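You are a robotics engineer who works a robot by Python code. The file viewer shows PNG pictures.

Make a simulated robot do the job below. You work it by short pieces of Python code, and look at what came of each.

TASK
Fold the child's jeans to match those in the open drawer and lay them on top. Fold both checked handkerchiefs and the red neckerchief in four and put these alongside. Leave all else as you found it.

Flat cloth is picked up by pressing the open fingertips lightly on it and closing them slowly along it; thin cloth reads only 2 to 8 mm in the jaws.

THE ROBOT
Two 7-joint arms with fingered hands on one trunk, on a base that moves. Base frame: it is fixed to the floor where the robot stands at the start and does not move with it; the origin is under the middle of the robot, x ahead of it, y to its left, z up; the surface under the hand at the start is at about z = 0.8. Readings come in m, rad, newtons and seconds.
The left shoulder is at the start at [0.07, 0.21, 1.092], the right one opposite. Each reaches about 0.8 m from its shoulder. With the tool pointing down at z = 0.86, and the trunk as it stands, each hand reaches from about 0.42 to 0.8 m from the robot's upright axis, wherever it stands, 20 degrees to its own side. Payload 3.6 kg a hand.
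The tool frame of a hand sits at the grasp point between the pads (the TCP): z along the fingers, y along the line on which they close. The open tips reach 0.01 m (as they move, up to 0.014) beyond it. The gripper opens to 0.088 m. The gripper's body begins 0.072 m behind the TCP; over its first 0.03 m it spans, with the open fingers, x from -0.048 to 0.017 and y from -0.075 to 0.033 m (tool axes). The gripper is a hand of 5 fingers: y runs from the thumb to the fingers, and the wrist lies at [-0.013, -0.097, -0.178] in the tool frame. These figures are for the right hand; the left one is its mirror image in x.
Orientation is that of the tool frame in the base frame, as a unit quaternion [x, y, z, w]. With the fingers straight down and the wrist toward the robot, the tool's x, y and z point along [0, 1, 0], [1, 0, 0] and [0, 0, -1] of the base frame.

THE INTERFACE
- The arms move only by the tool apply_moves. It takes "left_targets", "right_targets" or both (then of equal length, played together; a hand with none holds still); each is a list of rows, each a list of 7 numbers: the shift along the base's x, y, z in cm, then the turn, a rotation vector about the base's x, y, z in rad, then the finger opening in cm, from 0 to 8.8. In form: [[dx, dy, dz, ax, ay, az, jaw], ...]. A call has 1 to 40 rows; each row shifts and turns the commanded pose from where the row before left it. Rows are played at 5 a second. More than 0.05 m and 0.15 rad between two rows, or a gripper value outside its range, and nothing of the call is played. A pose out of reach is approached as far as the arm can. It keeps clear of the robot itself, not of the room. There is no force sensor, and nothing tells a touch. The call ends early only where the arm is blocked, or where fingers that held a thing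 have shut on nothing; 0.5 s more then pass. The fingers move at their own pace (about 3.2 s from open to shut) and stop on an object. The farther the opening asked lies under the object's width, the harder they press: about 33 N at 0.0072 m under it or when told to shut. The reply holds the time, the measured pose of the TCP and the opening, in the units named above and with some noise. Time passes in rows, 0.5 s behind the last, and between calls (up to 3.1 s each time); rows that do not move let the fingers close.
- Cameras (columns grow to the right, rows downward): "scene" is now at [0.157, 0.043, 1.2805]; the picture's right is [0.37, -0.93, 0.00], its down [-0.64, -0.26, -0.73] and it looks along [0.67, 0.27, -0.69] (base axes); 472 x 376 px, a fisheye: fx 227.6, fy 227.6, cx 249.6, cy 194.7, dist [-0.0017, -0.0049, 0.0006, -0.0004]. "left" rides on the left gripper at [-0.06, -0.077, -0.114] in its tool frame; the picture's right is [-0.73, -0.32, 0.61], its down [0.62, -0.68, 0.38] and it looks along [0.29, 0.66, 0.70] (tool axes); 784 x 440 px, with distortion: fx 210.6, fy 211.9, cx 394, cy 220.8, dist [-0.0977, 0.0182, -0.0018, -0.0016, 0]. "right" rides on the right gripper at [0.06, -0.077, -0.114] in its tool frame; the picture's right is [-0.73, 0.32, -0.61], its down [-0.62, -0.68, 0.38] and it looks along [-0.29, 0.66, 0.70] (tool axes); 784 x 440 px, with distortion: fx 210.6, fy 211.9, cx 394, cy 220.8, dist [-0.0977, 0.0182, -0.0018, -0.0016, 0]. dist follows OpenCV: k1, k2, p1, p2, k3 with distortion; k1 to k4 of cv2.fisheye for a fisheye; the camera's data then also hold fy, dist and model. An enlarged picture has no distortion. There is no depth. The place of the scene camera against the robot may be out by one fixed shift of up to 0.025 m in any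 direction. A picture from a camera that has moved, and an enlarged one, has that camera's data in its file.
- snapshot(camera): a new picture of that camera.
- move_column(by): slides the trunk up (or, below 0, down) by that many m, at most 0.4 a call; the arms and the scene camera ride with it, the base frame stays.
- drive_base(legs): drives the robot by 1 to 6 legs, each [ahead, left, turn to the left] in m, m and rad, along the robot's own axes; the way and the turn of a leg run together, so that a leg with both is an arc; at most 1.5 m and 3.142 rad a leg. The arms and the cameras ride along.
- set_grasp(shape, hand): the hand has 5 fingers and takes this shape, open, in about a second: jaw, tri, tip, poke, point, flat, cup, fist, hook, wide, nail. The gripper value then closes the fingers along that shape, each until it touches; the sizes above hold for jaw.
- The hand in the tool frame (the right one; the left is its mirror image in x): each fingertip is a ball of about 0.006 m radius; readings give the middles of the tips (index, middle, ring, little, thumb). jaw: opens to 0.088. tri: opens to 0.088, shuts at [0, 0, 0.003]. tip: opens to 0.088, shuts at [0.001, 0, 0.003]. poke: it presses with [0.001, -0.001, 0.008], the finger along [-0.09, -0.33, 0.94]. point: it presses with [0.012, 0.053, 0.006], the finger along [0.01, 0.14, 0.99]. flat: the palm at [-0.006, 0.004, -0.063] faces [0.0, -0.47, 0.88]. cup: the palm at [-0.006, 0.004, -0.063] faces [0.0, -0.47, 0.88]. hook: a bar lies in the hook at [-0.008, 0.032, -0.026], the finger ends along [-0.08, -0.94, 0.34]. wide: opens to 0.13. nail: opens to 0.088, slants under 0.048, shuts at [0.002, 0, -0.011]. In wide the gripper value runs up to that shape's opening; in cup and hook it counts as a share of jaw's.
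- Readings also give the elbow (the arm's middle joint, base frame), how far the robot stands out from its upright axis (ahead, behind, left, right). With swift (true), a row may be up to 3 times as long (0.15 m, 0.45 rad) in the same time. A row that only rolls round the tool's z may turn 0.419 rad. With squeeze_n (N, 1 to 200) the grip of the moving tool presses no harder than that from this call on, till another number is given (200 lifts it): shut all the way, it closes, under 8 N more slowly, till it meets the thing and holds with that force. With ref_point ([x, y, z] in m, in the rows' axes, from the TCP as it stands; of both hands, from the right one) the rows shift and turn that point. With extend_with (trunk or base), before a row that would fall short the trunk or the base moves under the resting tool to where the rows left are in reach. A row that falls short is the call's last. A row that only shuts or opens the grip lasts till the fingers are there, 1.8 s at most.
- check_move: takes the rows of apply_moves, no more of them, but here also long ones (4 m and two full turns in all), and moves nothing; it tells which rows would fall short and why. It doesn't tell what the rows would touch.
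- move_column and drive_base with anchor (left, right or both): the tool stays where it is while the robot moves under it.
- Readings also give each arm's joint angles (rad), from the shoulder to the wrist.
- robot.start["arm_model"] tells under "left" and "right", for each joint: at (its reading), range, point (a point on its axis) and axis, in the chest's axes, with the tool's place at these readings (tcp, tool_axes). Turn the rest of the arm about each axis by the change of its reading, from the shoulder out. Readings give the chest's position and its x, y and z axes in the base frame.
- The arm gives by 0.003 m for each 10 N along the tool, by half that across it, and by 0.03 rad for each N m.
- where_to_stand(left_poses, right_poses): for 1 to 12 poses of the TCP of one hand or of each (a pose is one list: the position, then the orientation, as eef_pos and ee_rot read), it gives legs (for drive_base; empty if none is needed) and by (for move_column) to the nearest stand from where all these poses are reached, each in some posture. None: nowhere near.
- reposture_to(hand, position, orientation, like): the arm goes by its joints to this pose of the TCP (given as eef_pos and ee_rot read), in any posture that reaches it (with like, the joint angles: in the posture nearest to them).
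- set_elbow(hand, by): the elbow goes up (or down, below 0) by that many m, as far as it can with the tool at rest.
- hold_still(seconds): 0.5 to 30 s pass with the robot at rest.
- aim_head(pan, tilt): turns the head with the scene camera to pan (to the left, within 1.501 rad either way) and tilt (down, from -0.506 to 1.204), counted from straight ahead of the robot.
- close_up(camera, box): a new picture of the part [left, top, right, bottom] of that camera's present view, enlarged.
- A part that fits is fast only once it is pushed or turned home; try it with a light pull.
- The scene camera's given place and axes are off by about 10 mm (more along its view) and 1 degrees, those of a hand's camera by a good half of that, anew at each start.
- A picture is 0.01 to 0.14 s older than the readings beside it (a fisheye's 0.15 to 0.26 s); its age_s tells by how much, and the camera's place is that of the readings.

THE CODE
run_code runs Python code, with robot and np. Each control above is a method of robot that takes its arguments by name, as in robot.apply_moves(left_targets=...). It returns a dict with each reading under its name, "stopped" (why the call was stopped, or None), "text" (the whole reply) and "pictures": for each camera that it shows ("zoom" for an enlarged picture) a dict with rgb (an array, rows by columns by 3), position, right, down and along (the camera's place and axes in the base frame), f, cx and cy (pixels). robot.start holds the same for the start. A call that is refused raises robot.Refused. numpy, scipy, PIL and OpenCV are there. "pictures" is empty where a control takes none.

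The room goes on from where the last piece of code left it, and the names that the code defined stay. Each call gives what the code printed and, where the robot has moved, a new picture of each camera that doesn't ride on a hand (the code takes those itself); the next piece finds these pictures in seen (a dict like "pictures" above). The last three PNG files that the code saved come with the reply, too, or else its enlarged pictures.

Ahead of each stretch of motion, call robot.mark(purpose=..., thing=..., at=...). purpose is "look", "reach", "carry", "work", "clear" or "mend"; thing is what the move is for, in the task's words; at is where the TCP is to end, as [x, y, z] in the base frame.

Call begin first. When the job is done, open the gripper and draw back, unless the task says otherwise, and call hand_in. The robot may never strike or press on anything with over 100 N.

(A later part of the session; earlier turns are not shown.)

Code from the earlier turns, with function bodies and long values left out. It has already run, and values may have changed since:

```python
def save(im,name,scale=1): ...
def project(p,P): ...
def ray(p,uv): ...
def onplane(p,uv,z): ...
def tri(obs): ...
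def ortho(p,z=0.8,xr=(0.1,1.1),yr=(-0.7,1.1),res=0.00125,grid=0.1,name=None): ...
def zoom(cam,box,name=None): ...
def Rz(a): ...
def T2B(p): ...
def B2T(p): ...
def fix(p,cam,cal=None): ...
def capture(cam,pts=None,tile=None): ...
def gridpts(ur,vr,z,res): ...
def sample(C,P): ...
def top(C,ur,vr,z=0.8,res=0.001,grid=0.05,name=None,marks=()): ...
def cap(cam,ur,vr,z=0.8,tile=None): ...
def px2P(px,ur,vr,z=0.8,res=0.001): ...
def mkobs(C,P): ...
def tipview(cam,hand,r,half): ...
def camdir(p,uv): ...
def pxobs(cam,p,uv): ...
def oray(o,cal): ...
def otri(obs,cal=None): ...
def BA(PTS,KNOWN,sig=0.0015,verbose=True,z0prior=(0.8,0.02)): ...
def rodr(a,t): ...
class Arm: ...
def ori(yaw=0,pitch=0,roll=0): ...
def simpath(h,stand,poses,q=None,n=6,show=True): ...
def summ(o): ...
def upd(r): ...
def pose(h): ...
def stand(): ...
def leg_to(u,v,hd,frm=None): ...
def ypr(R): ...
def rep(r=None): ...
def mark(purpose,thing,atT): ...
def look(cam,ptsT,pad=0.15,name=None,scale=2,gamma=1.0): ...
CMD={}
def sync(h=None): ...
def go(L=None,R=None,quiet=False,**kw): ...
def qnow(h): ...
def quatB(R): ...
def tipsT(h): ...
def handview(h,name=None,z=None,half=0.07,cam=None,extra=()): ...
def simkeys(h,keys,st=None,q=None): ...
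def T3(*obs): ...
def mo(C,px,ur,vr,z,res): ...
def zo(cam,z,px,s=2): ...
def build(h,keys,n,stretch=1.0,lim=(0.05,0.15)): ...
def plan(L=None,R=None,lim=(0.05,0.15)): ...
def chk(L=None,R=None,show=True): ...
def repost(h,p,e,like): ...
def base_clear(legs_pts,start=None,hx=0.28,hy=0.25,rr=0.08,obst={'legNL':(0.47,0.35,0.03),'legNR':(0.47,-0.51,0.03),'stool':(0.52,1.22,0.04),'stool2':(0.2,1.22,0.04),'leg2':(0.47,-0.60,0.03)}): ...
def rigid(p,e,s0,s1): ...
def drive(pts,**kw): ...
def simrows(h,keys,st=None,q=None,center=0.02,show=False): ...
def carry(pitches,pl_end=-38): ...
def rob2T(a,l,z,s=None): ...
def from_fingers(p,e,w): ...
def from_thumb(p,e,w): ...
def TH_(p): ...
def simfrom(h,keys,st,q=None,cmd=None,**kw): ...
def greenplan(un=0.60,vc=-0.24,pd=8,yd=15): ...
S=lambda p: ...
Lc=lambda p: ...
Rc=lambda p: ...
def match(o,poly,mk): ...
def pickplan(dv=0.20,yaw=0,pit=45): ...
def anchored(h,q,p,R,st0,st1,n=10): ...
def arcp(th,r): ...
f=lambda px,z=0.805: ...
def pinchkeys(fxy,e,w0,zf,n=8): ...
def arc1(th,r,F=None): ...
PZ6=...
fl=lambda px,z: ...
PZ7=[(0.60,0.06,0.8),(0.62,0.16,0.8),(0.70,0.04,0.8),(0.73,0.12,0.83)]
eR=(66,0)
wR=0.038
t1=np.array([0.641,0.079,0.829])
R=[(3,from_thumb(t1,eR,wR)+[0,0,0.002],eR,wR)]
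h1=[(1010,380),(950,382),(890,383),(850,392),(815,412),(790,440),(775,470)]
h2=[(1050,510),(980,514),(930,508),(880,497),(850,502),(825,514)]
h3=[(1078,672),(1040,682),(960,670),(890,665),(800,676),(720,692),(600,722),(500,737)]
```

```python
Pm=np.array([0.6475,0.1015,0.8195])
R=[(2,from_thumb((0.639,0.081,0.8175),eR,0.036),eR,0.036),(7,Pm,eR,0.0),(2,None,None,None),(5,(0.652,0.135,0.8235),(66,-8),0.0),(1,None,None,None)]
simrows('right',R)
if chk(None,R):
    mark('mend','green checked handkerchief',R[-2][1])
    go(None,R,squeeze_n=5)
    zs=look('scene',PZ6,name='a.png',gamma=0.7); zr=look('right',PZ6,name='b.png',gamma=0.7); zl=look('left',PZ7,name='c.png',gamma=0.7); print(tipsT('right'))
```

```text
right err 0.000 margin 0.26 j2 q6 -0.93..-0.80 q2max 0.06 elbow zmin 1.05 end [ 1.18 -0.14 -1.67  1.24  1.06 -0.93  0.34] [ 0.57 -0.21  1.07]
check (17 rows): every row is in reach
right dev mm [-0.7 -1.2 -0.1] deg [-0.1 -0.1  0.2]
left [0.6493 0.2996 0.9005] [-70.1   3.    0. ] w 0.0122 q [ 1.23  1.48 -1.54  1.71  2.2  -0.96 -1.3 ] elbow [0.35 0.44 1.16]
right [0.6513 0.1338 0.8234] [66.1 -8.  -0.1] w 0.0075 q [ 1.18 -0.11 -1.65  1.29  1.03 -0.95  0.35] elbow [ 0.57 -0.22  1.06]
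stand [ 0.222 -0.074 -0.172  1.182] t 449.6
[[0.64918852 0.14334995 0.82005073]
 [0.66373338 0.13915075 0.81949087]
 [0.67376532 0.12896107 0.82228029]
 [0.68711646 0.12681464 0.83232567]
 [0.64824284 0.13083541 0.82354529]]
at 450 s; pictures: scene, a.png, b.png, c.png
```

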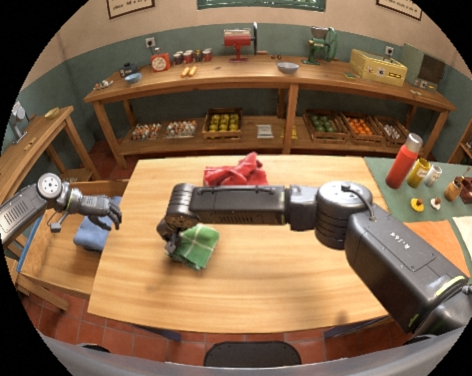

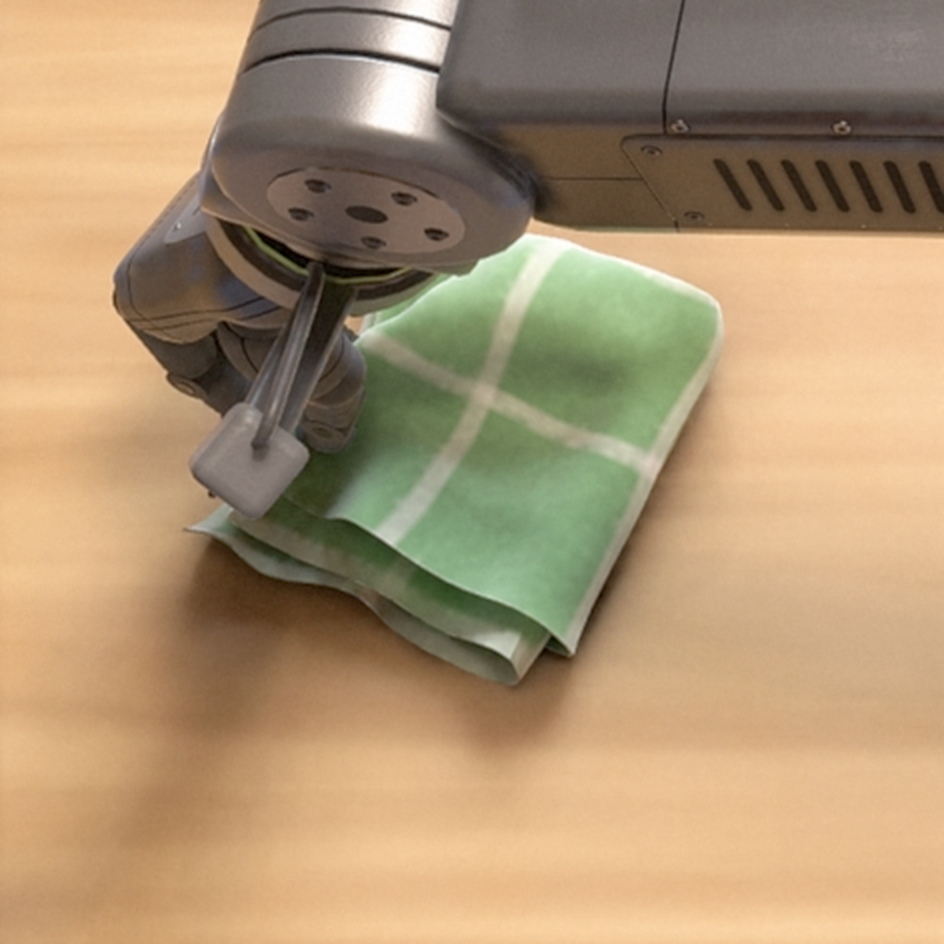

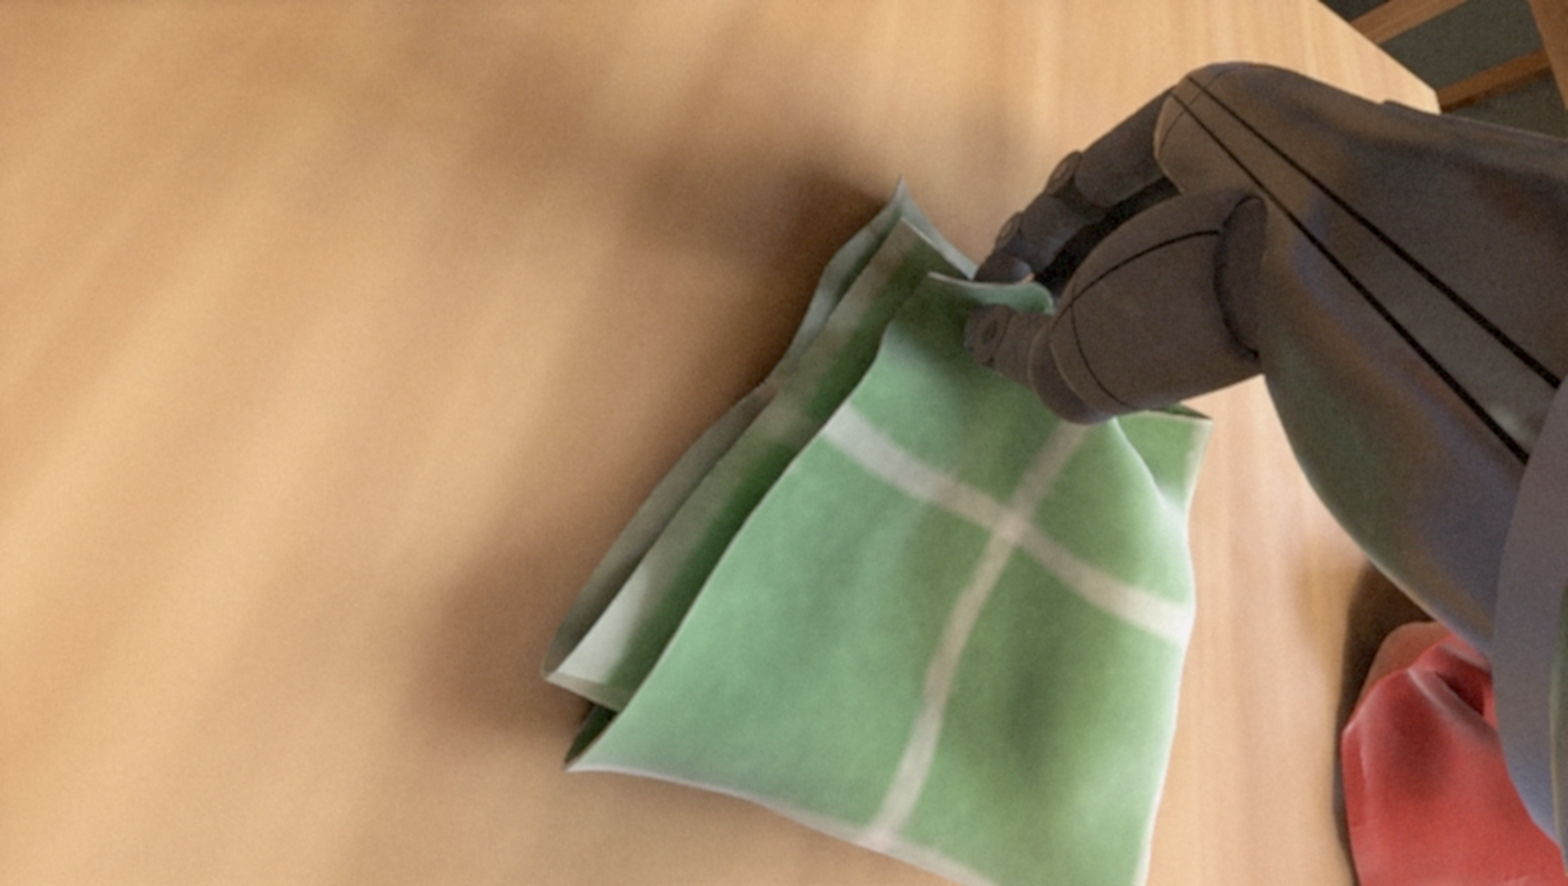

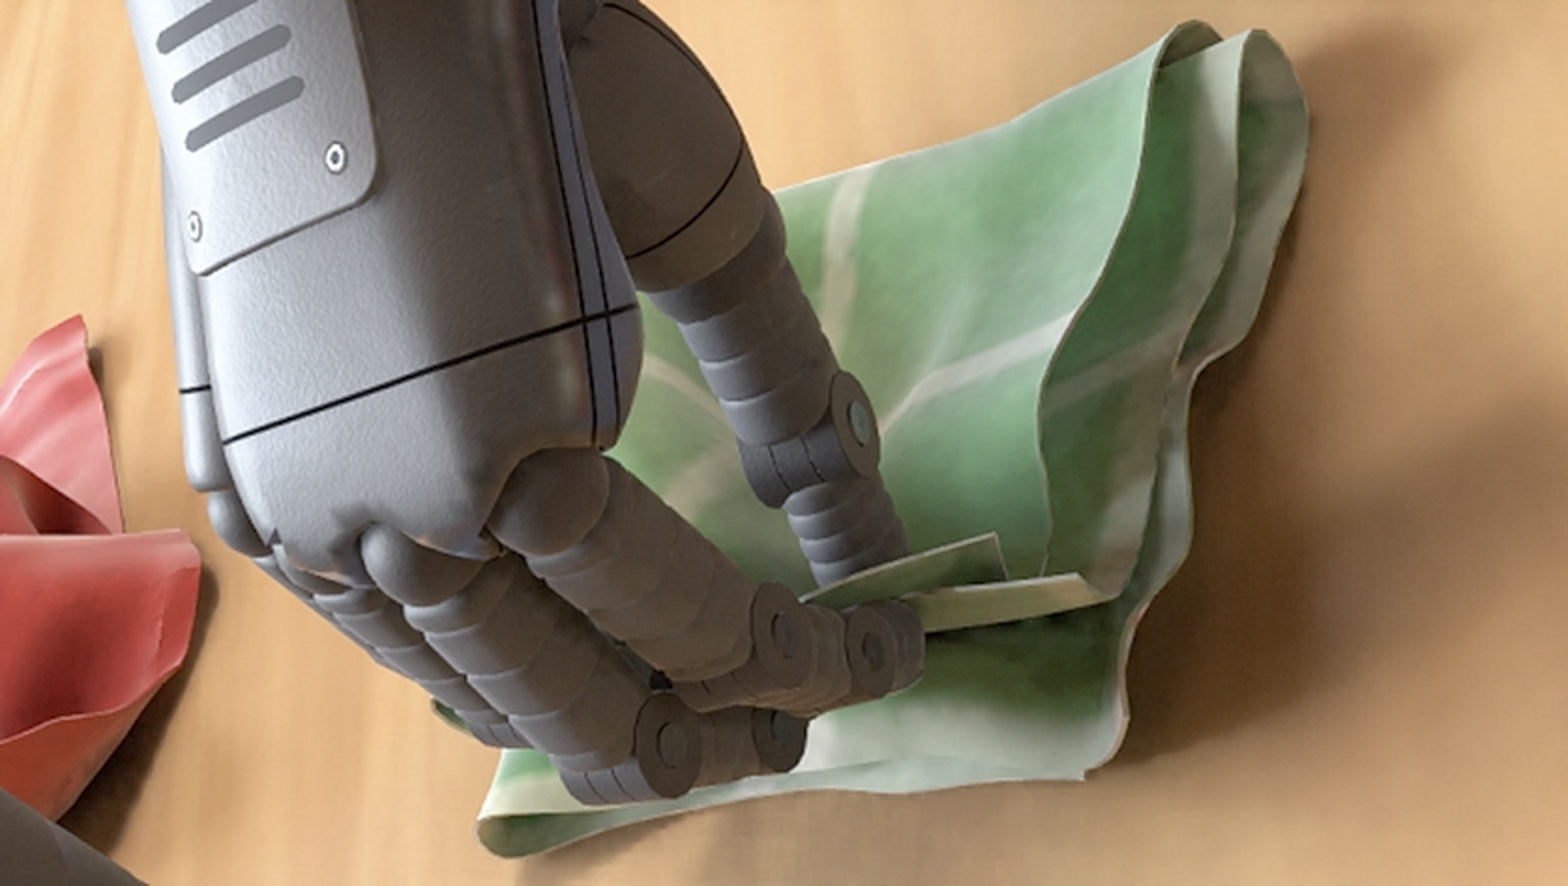

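```python
fl=lambda px,z: B2T(onplane(fix(zl,'left'),np.array(px)/2-0.5,z))
print('3rd',T3(S((184,530)),Rc((902,177)),Lc((1122,745))),'4th',fl((1085,778),0.802))
print('2nd',T3(Rc((902,220)),Lc((1078,573))),'1st',T3(Rc((930,273)),Lc((995,533))))
print('1st quarter',T3(S((388,540)),Rc((835,418)),Lc((1058,328))),'fold',T3(S((573,653)),Rc((567,770)),Lc((1190,22))),'inner',T3(S((514,683)),Rc((545,678)),Lc((1255,32))))
```

```text
3rd (array([0.624, 0.169, 0.808]), array([0.3, 1.7, 1.3])) 4th [0.63335788 0.16545993 0.802     ]
2nd (array([0.621, 0.152, 0.821]), array([0.8, 0.8])) 1st (array([0.629, 0.14 , 0.823]), array([1., 1.]))
1st quarter (array([0.616, 0.106, 0.819]), array([0.8, 1.7, 1.5])) fold (array([0.587, 0.051, 0.811]), array([1.9, 1.9, 3. ])) inner (array([0.579, 0.065, 0.813]), array([2.9, 0.6, 3.1]))
at 450 s; pictures: none, as the robot has not moved
```

```python
t1=np.array([0.649,0.134,0.8215])
R=[(1,from_thumb(t1,(66,-6),0.0),(66,-6),0.0),(4,from_thumb(t1,(66,3),0.034),(66,3),0.034),(3,from_thumb(t1+[-0.002,0.014,0.001],(64,4),0.034),(64,4),0.034)]
R2=[(3,from_thumb(t1+[0.0,0.0,0.05],(64,4),0.034),(64,4),0.034)]
simrows('right',R+R2)
if chk(None,R+R2):
    mark('clear','green checked handkerchief',R[-1][1])
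    go(None,R)
    PZ7=[(0.575,0.05,0.8),(0.62,0.18,0.8),(0.70,0.02,0.8),(0.74,0.13,0.83)]
    zs=look('scene',PZ7,name='a.png',gamma=0.7); zr=look('right',PZ7,name='b.png',gamma=0.7); zl=look('left',PZ7,name='c.png',gamma=0.7); print(tipsT('right'))
```

```text
right err 0.000 margin 0.27 j2 q6 -0.91..-0.77 q2max -0.07 elbow zmin 1.04 end [ 1.18 -0.07 -1.57  1.41  0.87 -0.88  0.48] [ 0.57 -0.24  1.07]
check (11 rows): every row is in reach
right dev mm [-0.7 -1.1 -0.5] deg [0.  0.4 0.2]
left [0.6493 0.2997 0.9004] [-70.1   3.    0. ] w 0.0122 q [ 1.23  1.48 -1.55  1.71  2.2  -0.96 -1.3 ] elbow [0.35 0.44 1.16]
right [0.6563 0.1673 0.8256] [64.2  3.9  0.3] w 0.0315 q [ 1.08 -0.11 -1.6   1.3   0.8  -0.8   0.45] elbow [ 0.56 -0.22  1.04]
stand [ 0.222 -0.073 -0.172  1.183] t 451.6
[[0.66221254 0.18966052 0.8227532 ]
 [0.67404664 0.18357563 0.82315099]
 [0.68678435 0.1797677  0.8274242 ]
 [0.69937553 0.17351196 0.83705062]
 [0.64541585 0.14616946 0.82067988]]
at 452 s; pictures: scene, a.png, b.png, c.png
```

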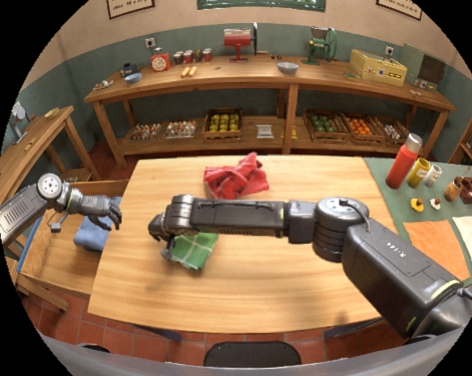

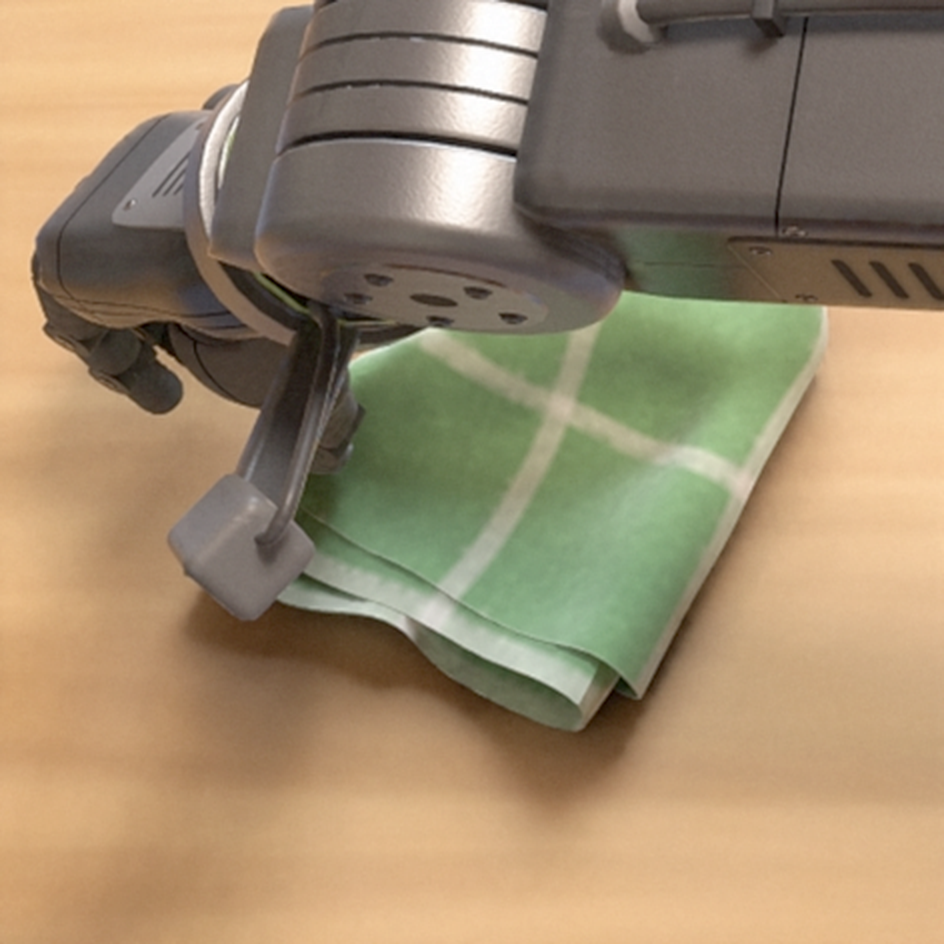

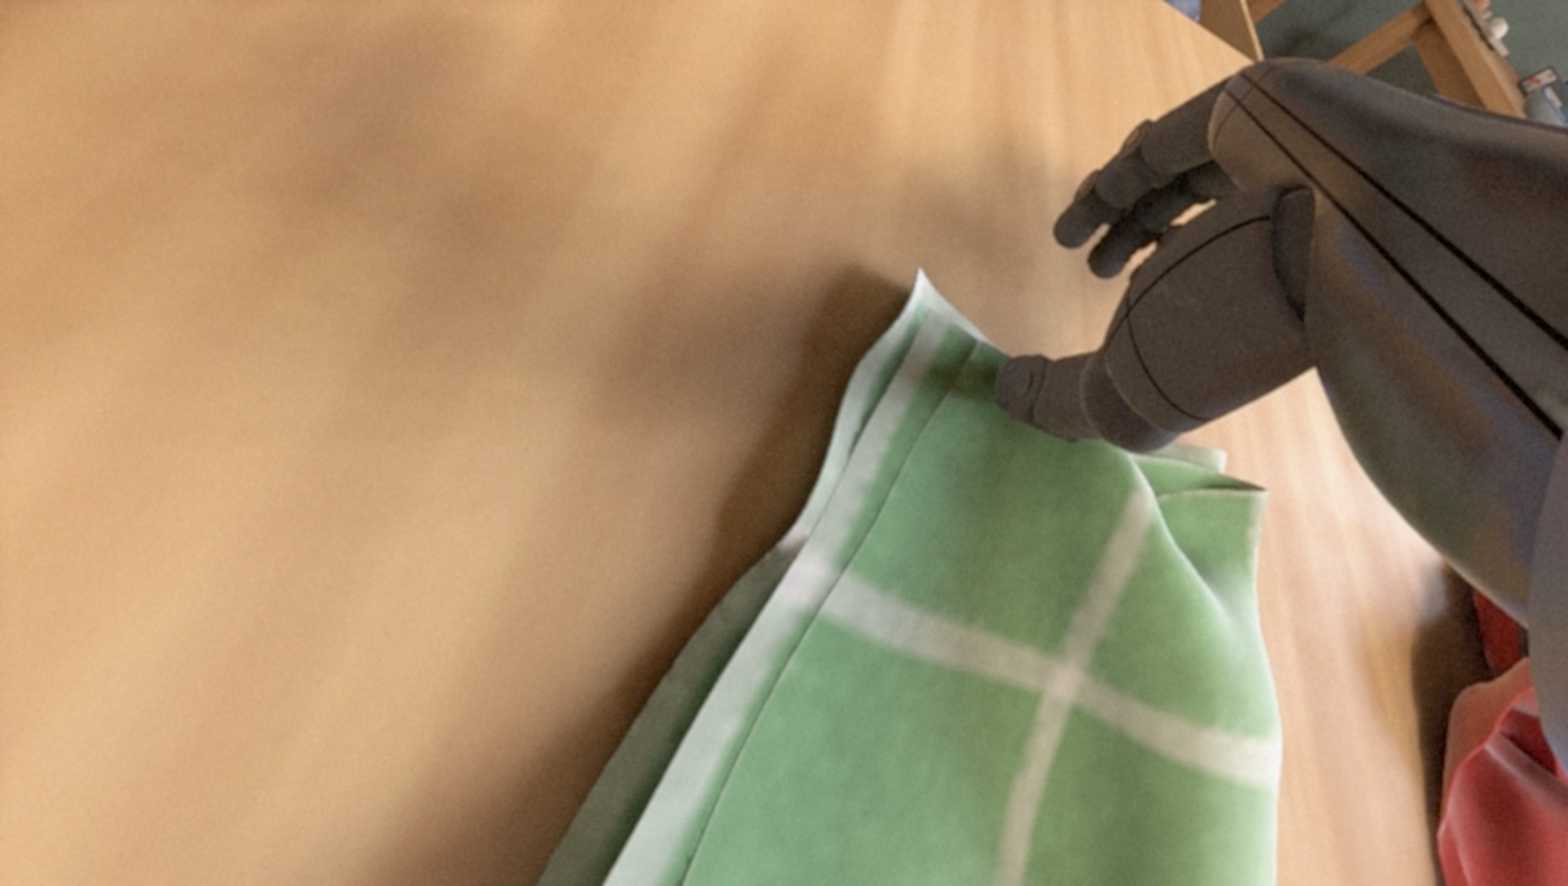

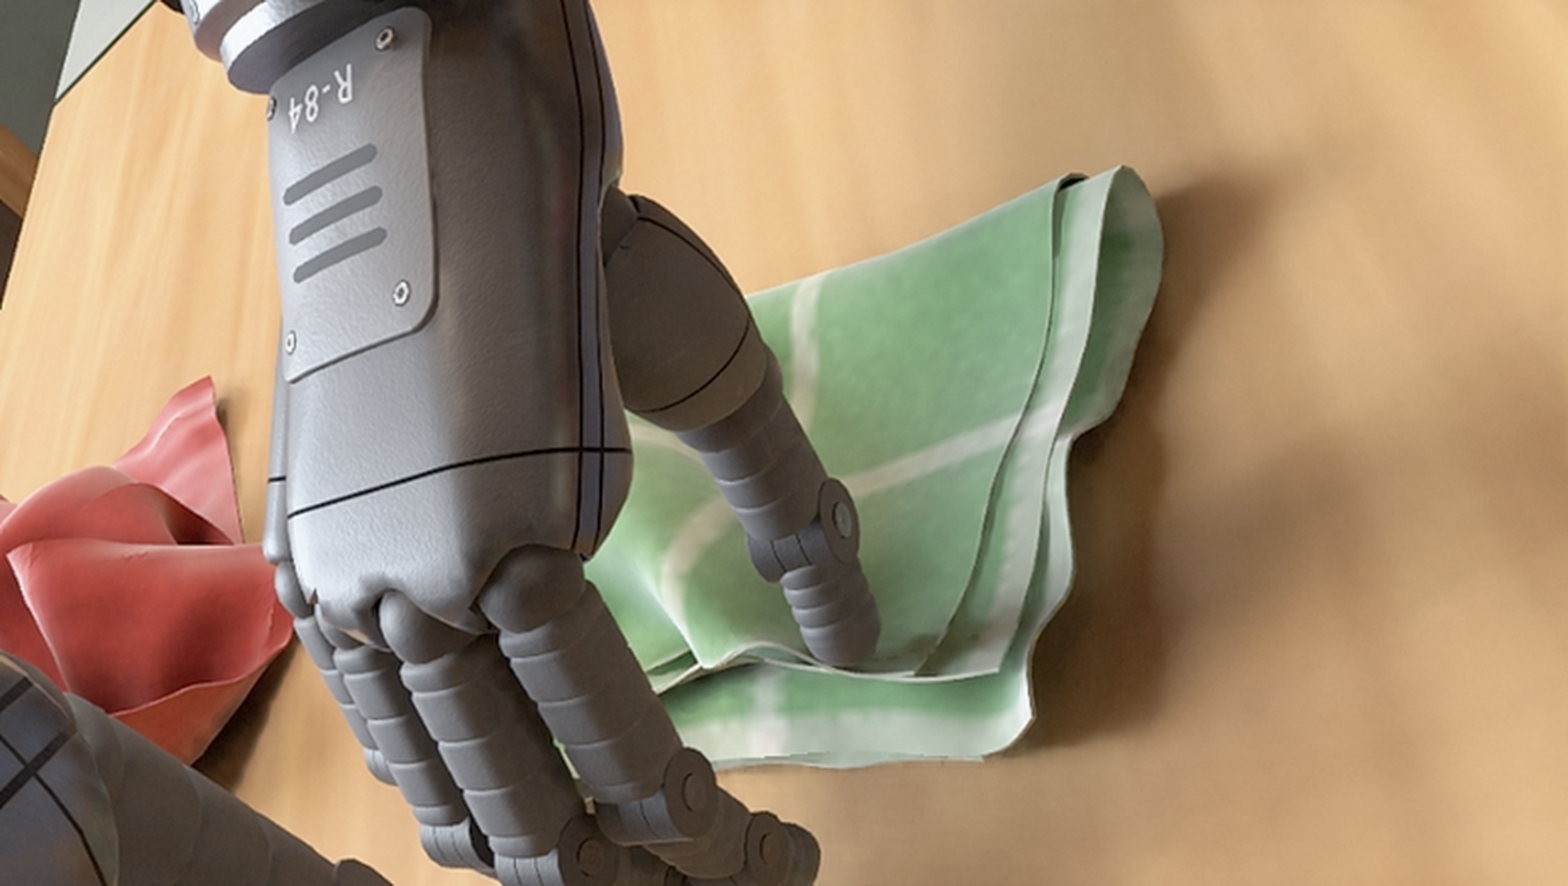

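```python
R=[(2,(0.656,0.163,0.86),(64,4),0.03),(5,(0.69,-0.02,0.92),(50,4),0.015),(7,(0.74,-0.29,0.92),(8,10),0.0)]
simrows('right',R)
if chk(None,R):
    mark('clear','green checked handkerchief',R[-1][1])
    go(None,R)
    C=cap('scene',(0.53,0.79),(-0.04,0.22)); top(C,(0.53,0.79),(-0.04,0.22),z=0.812,res=0.0003,grid=0.02,name='a.png')
    zl=look('left',PZ7,name='b.png',gamma=0.8); zs=look('scene',PZ7,name='c.png')
```

```text
right err 0.000 margin 0.28 j2 q6 -1.02..-0.83 q2max 1.11 elbow zmin 1.05 end [ 1.07  1.11 -1.35  2.11  0.56 -1.    1.09] [ 0.43 -0.55  1.11]
check (14 rows): every row is in reach
right dev mm [-0.8 -2.  -0.2] deg [0.1 0.1 0.2]
left [0.6493 0.2989 0.9007] [-70.1   3.    0. ] w 0.0122 q [ 1.23  1.48 -1.55  1.7   2.2  -0.96 -1.31] elbow [0.35 0.44 1.16]
right [ 0.7392 -0.292   0.9198] [8.2 9.9 0.1] w 0.0 q [ 1.01  1.12 -1.28  2.12  0.56 -1.    1.06] elbow [ 0.43 -0.55  1.11]
stand [ 0.222 -0.074 -0.172  1.183] t 455.4
at 455 s; pictures: scene, a.png, b.png, c.png
```

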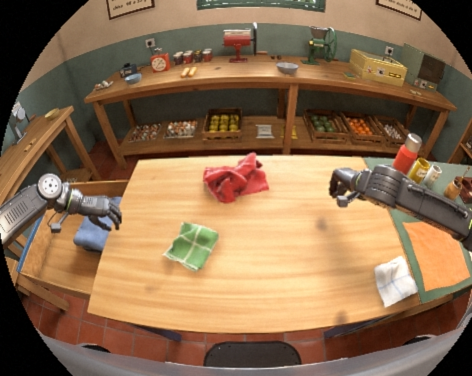

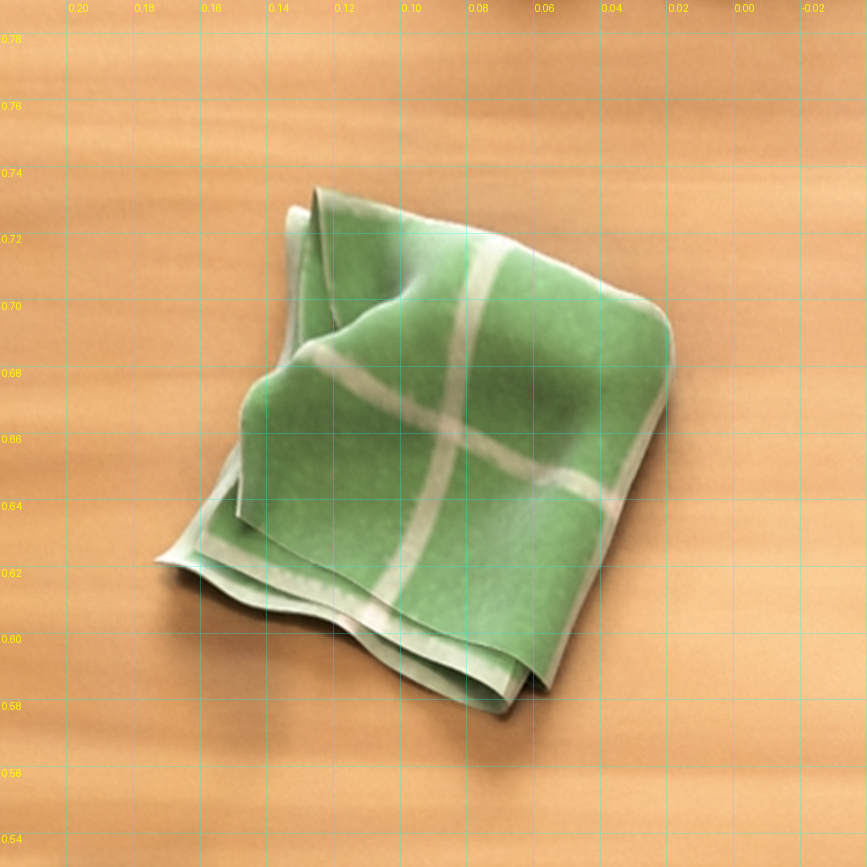

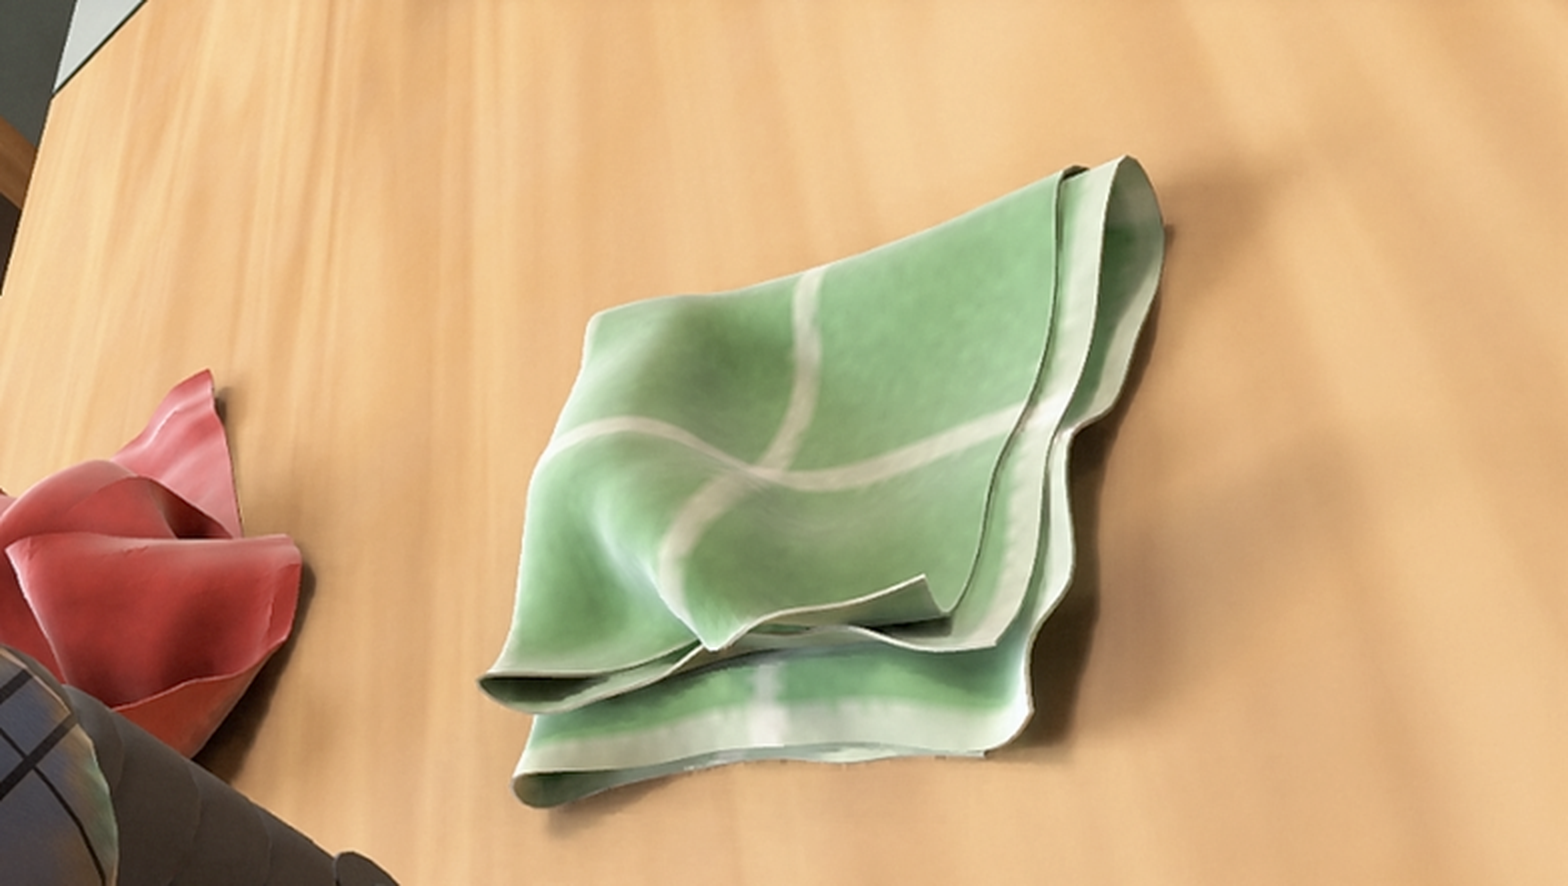

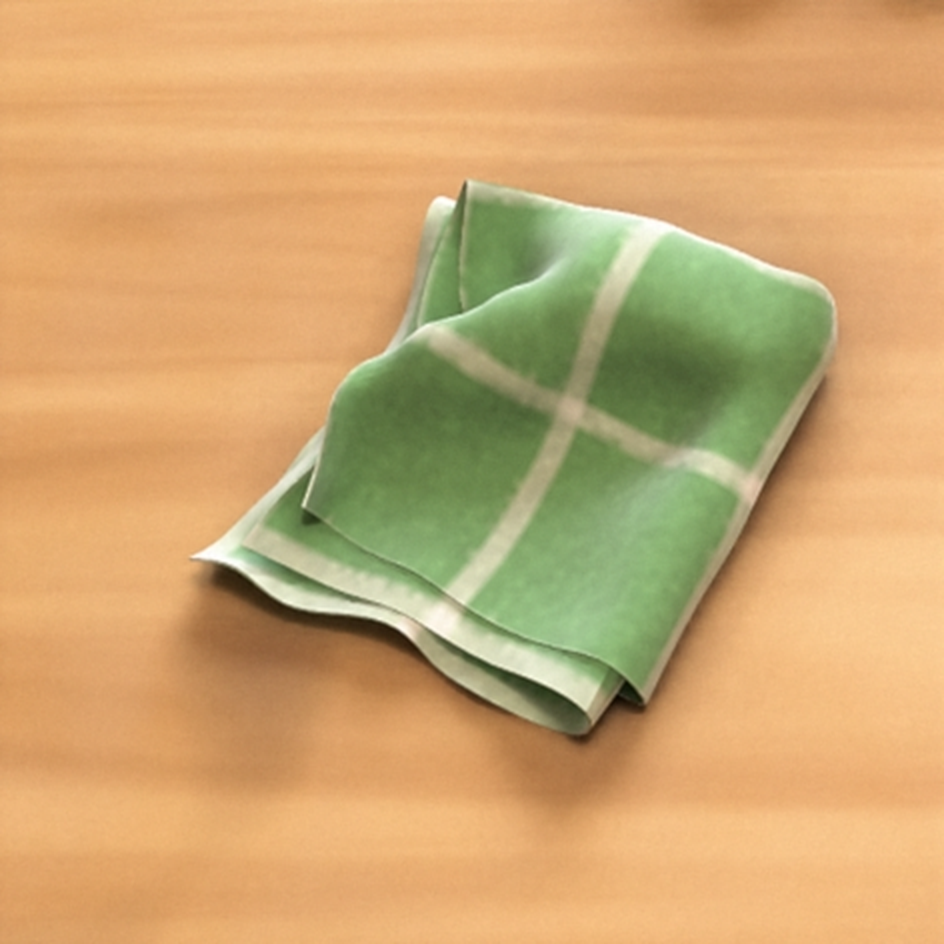

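```python
def trial(st,pp=18,vG=-0.02):
    print('stand',st)
    L=[(8,(0.66,0.10,0.86),(-22,pp),0.0),(2,(0.655,0.093,0.815),(-22,pp),0.0),(12,(0.447,vG,0.815),(0,pp),0.0),(2,(0.44,vG,0.85),(0,pp),0.02),(5,(0.385,vG+0.025,0.82),(-5,45),0.05),(2,(0.408,vG+0.025,0.805),(-5,45),0.05),(6,(0.43,vG+0.025,0.97),(-5,30),0.0)]
    R=[(8,(0.52,-0.468,0.86),(6,12),0.0),(2,(0.525,-0.468,0.815),(6,12),0.0),(12,(0.447,-0.468,0.815),(0,12),0.0),(2,(0.44,-0.47,0.85),(0,14),0.02),(5,(0.385,-0.49,0.82),(5,45),0.05),(2,(0.408,-0.49,0.805),(5,45),0.05),(6,(0.43,-0.49,0.97),(5,30),0.0)]
    simfrom('left',L,st); simfrom('right',R,st)
for st in [(-0.09,-0.24,0,1.178),(-0.07,-0.23,0,1.178),(-0.05,-0.22,0,1.178),(-0.07,-0.23,0,1.12),(-0.09,-0.22,0,1.12)]: trial(st)
```

```text
stand (-0.09, -0.24, 0, 1.178)
left err 0.268 margin 0.00 j4 q6 -1.27..-0.34 q2max 1.40 elbow zmin 0.93 end [ 1.32  0.39 -0.92  0.03  2.04 -0.93 -1.14] [0.26 0.07 1.12]
right err 0.000 margin 0.25 j4 q6 -1.00..-0.72 q2max 1.28 elbow zmin 1.01 end [ 0.8   1.28 -1.11  2.26  0.12 -0.89  1.34] [ 0.07 -0.74  1.11]
stand (-0.07, -0.23, 0, 1.178)
left err 0.042 margin 0.00 j3 q6 -0.93..1.36 q2max 1.41 elbow zmin 1.06 end [ 1.98  1.17 -2.57  2.33  2.86  0.97 -1.12] [0.13 0.26 1.21]
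right err 0.000 margin 0.19 j4 q6 -1.00..-0.72 q2max 1.36 elbow zmin 1.03 end [ 0.75  1.36 -1.09  2.33  0.08 -0.87  1.39] [ 0.07 -0.74  1.12]
stand (-0.05, -0.22, 0, 1.178)
left err 0.039 margin 0.00 j3 q6 -0.92..1.24 q2max 1.41 elbow zmin 1.05 end [ 1.97  1.18 -2.57  2.41  2.86  1.04 -1.15] [0.15 0.27 1.21]
right err 0.000 margin 0.13 j4 q6 -1.00..-0.73 q2max 1.44 elbow zmin 1.04 end [ 0.7   1.44 -1.08  2.38  0.04 -0.85  1.45] [ 0.07 -0.73  1.14]
stand (-0.07, -0.23, 0, 1.12)
left err 0.000 margin 0.11 j4 q6 -1.12..-0.15 q2max 1.41 elbow zmin 1.01 end [ 1.11  1.34 -1.26  2.4   0.3  -1.01  1.32] [0.09 0.27 1.09]
right err 0.000 margin 0.13 j4 q6 -1.06..-0.83 q2max 1.40 elbow zmin 1.01 end [ 0.97  1.4  -1.11  2.38  0.33 -0.93  1.28] [ 0.07 -0.74  1.09]
stand (-0.09, -0.22, 0, 1.12)
left err 0.000 margin 0.18 j4 q6 -1.12..-0.16 q2max 1.41 elbow zmin 1.00 end [ 1.16  1.26 -1.3   2.34  0.31 -1.03  1.31] [0.09 0.27 1.08]
right err 0.000 margin 0.21 j4 q6 -1.01..-0.78 q2max 1.38 elbow zmin 1.01 end [ 0.99  1.38 -1.11  2.3   0.36 -0.88  1.23] [ 0.05 -0.73  1.08]
at 455 s; pictures: none, as the robot has not moved
```

```python
for st,pp,vG in [((-0.06,-0.19,0,1.12),10,0.06),((-0.07,-0.19,0,1.12),10,0.06),((-0.07,-0.19,0,1.09),10,0.06),((-0.06,-0.17,0,1.10),8,0.08)]: trial(st,pp,vG)
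```

```text
stand (-0.06, -0.19, 0, 1.12)
left err 0.000 margin 0.12 j4 q6 -1.04..-0.38 q2max 1.49 elbow zmin 1.04 end [ 1.27  1.49 -1.45  2.4   0.31 -0.84  1.34] [0.06 0.32 1.11]
right err 0.000 margin 0.15 j4 q6 -1.00..-0.72 q2max 1.56 elbow zmin 1.03 end [ 0.86  1.56 -1.04  2.37  0.34 -0.76  1.29] [ 0.04 -0.71  1.11]
stand (-0.07, -0.19, 0, 1.12)
left err 0.000 margin 0.15 j4 q6 -1.02..-0.37 q2max 1.47 elbow zmin 1.04 end [ 1.31  1.47 -1.48  2.36  0.32 -0.84  1.33] [0.06 0.32 1.11]
right err 0.000 margin 0.18 j4 q6 -1.00..-0.71 q2max 1.52 elbow zmin 1.03 end [ 0.89  1.52 -1.05  2.33  0.36 -0.76  1.26] [ 0.04 -0.71  1.11]
stand (-0.07, -0.19, 0, 1.09)
left err 0.000 margin 0.13 j4 q6 -1.02..-0.45 q2max 1.48 elbow zmin 1.03 end [ 1.42  1.48 -1.48  2.37  0.46 -0.87  1.25] [0.05 0.32 1.09]
right err 0.000 margin 0.16 j4 q6 -1.00..-0.72 q2max 1.54 elbow zmin 1.01 end [ 0.99  1.53 -1.04  2.34  0.51 -0.79  1.17] [ 0.04 -0.71  1.08]
stand (-0.06, -0.17, 0, 1.1)
left err 0.000 margin 0.10 j4 q6 -1.03..-0.49 q2max 1.51 elbow zmin 1.03 end [ 1.36  1.5  -1.45  2.41  0.41 -0.86  1.28] [0.06 0.34 1.09]
right err 0.000 margin 0.17 j4 q6 -1.00..-0.64 q2max 1.63 elbow zmin 1.02 end [ 0.88  1.62 -0.99  2.34  0.46 -0.69  1.22] [ 0.02 -0.69  1.11]
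at 455 s; pictures: none, as the robot has not moved
```

```python
mark('reach','both checked handkerchiefs',(0.655,0.093,0.82))
r=drive([(-0.07,-0.19,0)])
r=upd(robot.move_column(by=-0.065)); sync(); rep(r)
CMD['left'][2]=0.012; CMD['right'][2]=0.0
PW=[(0.44,-0.39,0.8),(0.44,-0.56,0.8),(0.60,-0.39,0.83),(0.60,-0.56,0.83)]
C=cap('scene',(0.40,0.64),(-0.60,-0.36)); top(C,(0.40,0.64),(-0.60,-0.36),z=0.812,res=0.0003,grid=0.02,name='a.png')
C=cap('scene',(0.53,0.79),(-0.04,0.22)); top(C,(0.53,0.79),(-0.04,0.22),z=0.812,res=0.0003,grid=0.02,name='b.png')
zr=look('right',PW,name='c.png')
```

```text
{'legNL': 0.152, 'legNR': 0.155, 'stool': 1.011, 'stool2': 1.006, 'leg2': 0.239}
left [0.3596 0.1834 0.9011] [-69.9   3.    0.2] w 0.0122 q [ 1.23  1.47 -1.55  1.7   2.2  -0.96 -1.31] elbow [0.06 0.32 1.16]
right [ 0.4509 -0.4066  0.9205] [8.4 9.9 0.1] w 0.0 q [ 1.01  1.12 -1.28  2.12  0.57 -1.    1.06] elbow [ 0.14 -0.66  1.11]
stand [-0.067 -0.19   0.115  1.183] t 458.0
left [0.3605 0.1839 0.8359] [-69.9   2.9  -0.1] w 0.0122 q [ 1.22  1.47 -1.53  1.7   2.2  -0.96 -1.31] elbow [0.06 0.32 1.1 ]
right [ 0.4512 -0.4059  0.8557] [8.4 9.9 0.1] w 0.0 q [ 1.01  1.12 -1.28  2.12  0.56 -1.01  1.06] elbow [ 0.14 -0.66  1.04]
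stand [-0.067 -0.19   0.115  1.118] t 459.2
at 459 s; pictures: scene, a.png, b.png, c.png
```

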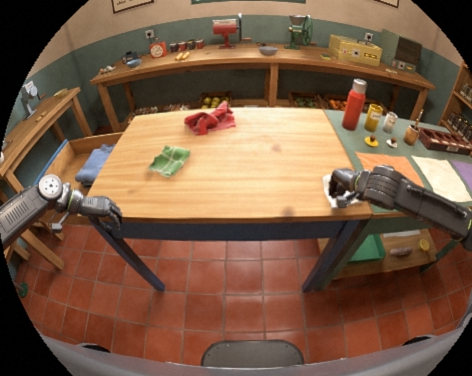

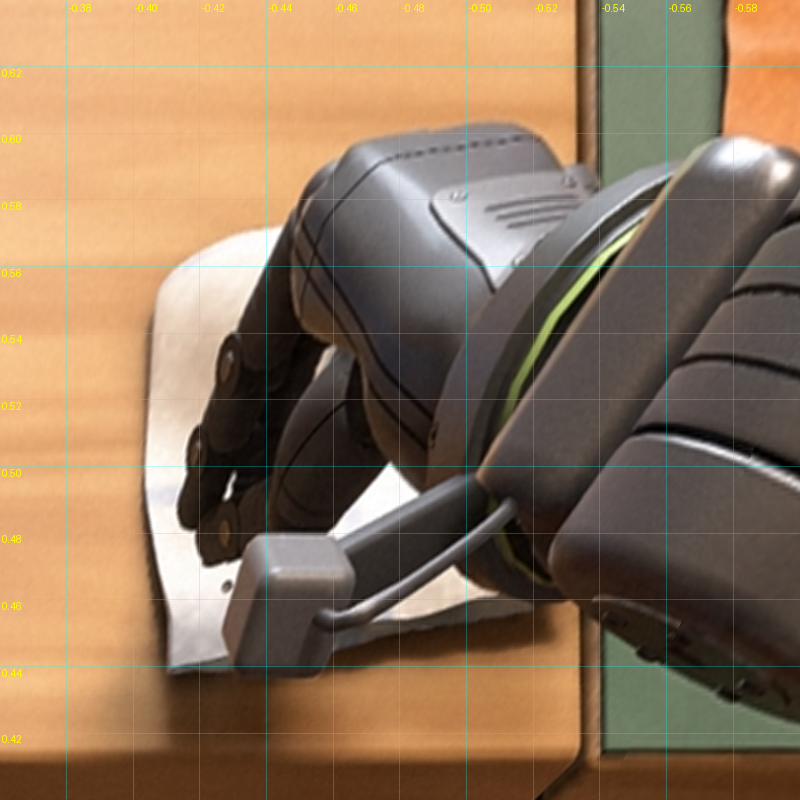

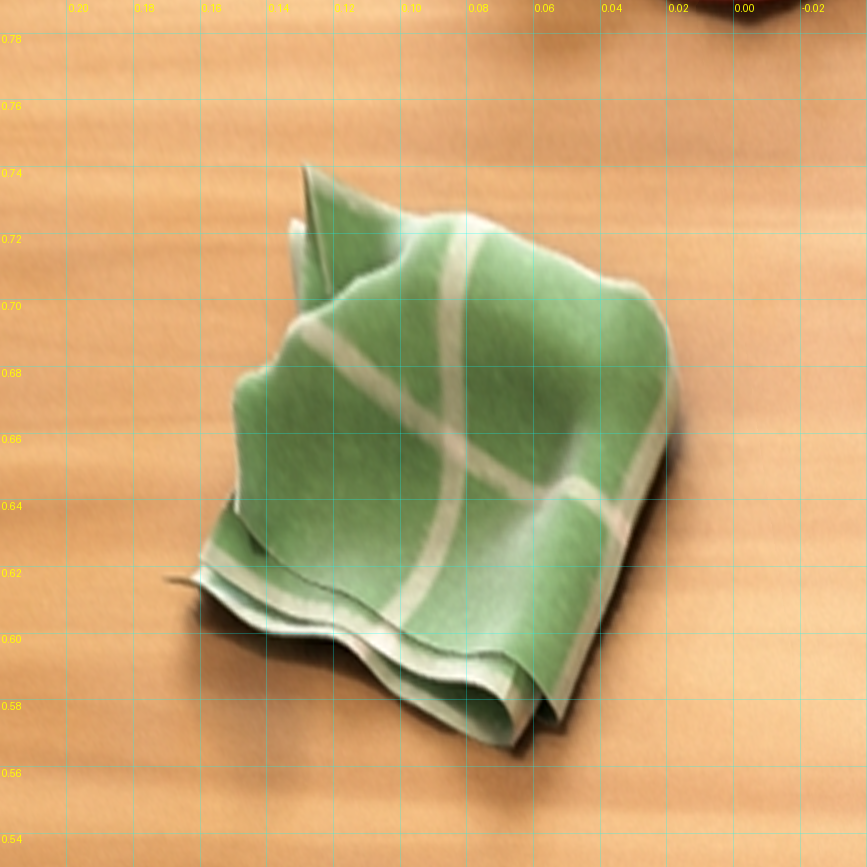

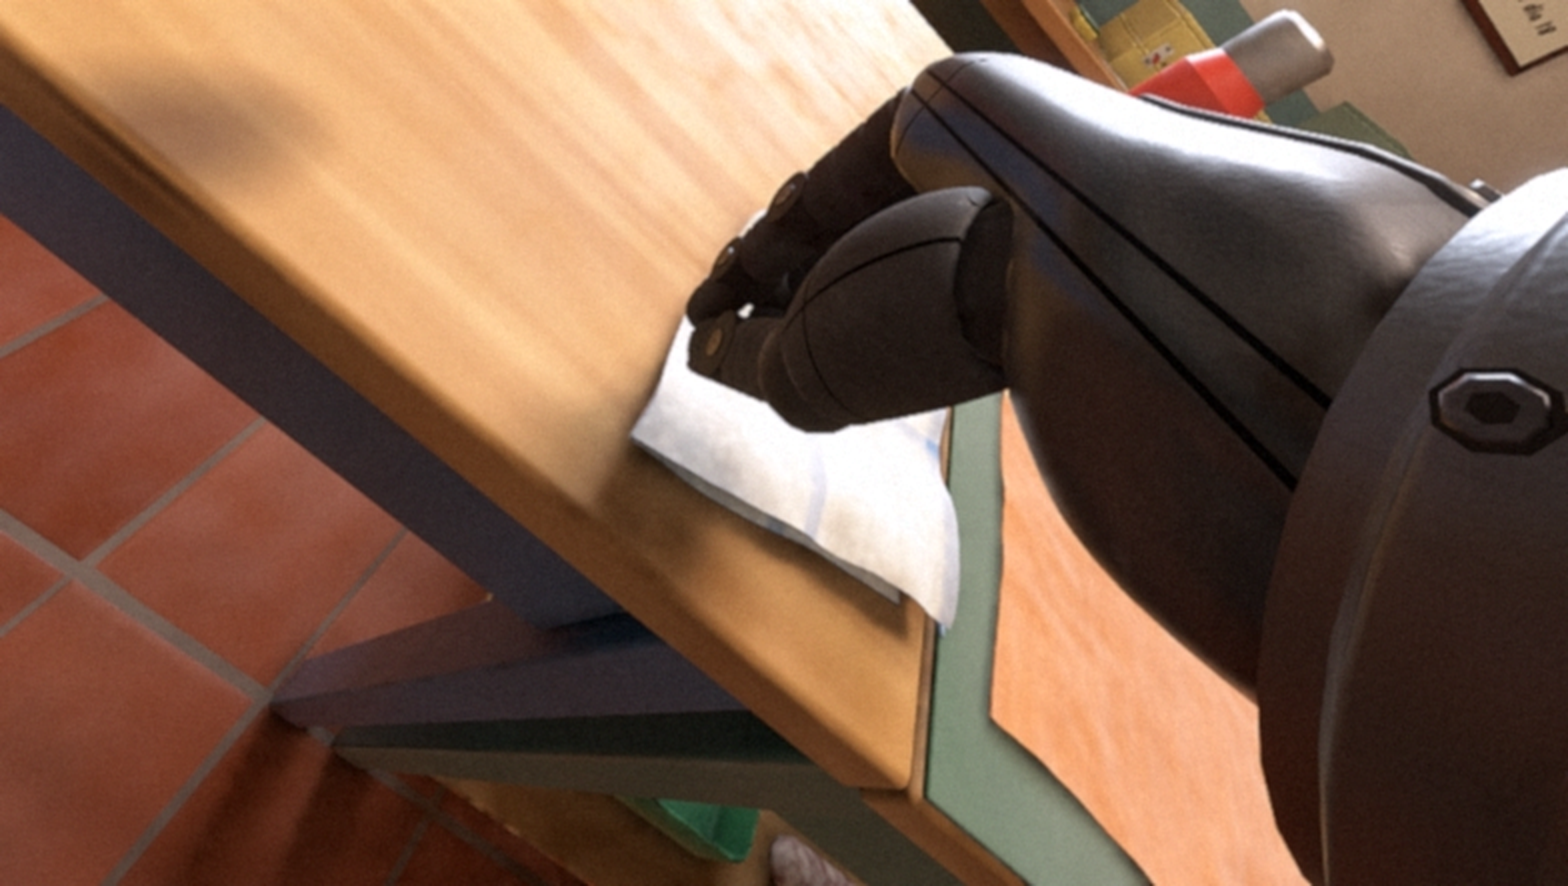

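```python
L=[(3,(0.41,0.17,0.885),(-58,3),0.0),(6,(0.63,0.097,0.875),(-26,7),0.0),(2,(0.654,0.084,0.838),(-23,9),0.0),(3,(0.654,0.084,0.8135),(-23,9),0.0),(1,None,None,None),(5,(0.60,0.082,0.8135),(-15,9),0.0)]
R=[(4,None,None,None),(5,(0.512,-0.455,0.862),(8,10),0.0),(2,(0.522,-0.462,0.842),(8,10),0.0),(3,(0.522,-0.462,0.8135),(8,10),0.0),(1,None,None,None),(5,(0.495,-0.455,0.8135),(6,10),0.0)]
simrows('left',L); simrows('right',R)
if chk(L,R):
    mark('carry','both checked handkerchiefs',(0.44,0.07,0.8135))
    go(L,R,squeeze_n=15)
    PGn=[(0.52,0.0,0.8),(0.52,0.17,0.8),(0.70,0.0,0.83),(0.70,0.17,0.83)]
    zl=look('left',PGn,name='a.png'); zr=look('right',PW,name='b.png',gamma=1.6); zs=look('scene',PGn,name='c.png')
```

```text
left err 0.000 margin 0.44 j6 q6 -0.97..-0.46 q2max 1.45 elbow zmin 1.04 end [ 1.36  0.82 -1.72  1.27  1.2  -0.48  0.43] [0.22 0.22 1.07]
right err 0.000 margin 0.40 j4 q6 -1.01..-0.74 q2max 1.11 elbow zmin 1.03 end [ 0.98  1.08 -1.3   1.85  0.58 -0.82  0.98] [ 0.15 -0.66  1.03]
check (20 rows): every row is in reach
left dev mm [ 0.4 -0.2 -0.2] deg [ 0.1 -0.1  0.1]
right dev mm [ 0.5 -0.6 -0.6] deg [ 0.1 -0.1 -0.1]
left [0.6004 0.0818 0.8133] [-14.9   9.1   0.2] w 0.0 q [ 1.4   0.83 -1.76  1.3   1.16 -0.47  0.5 ] elbow [0.23 0.23 1.07]
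right [ 0.4955 -0.4556  0.8129] [ 5.8 10.2  0.1] w 0.0 q [ 0.94  1.09 -1.26  1.87  0.57 -0.82  0.96] elbow [ 0.14 -0.66  1.03]
stand [-0.067 -0.19   0.115  1.118] t 464.4
at 468 s; pictures: scene, a.png, b.png, c.png
```

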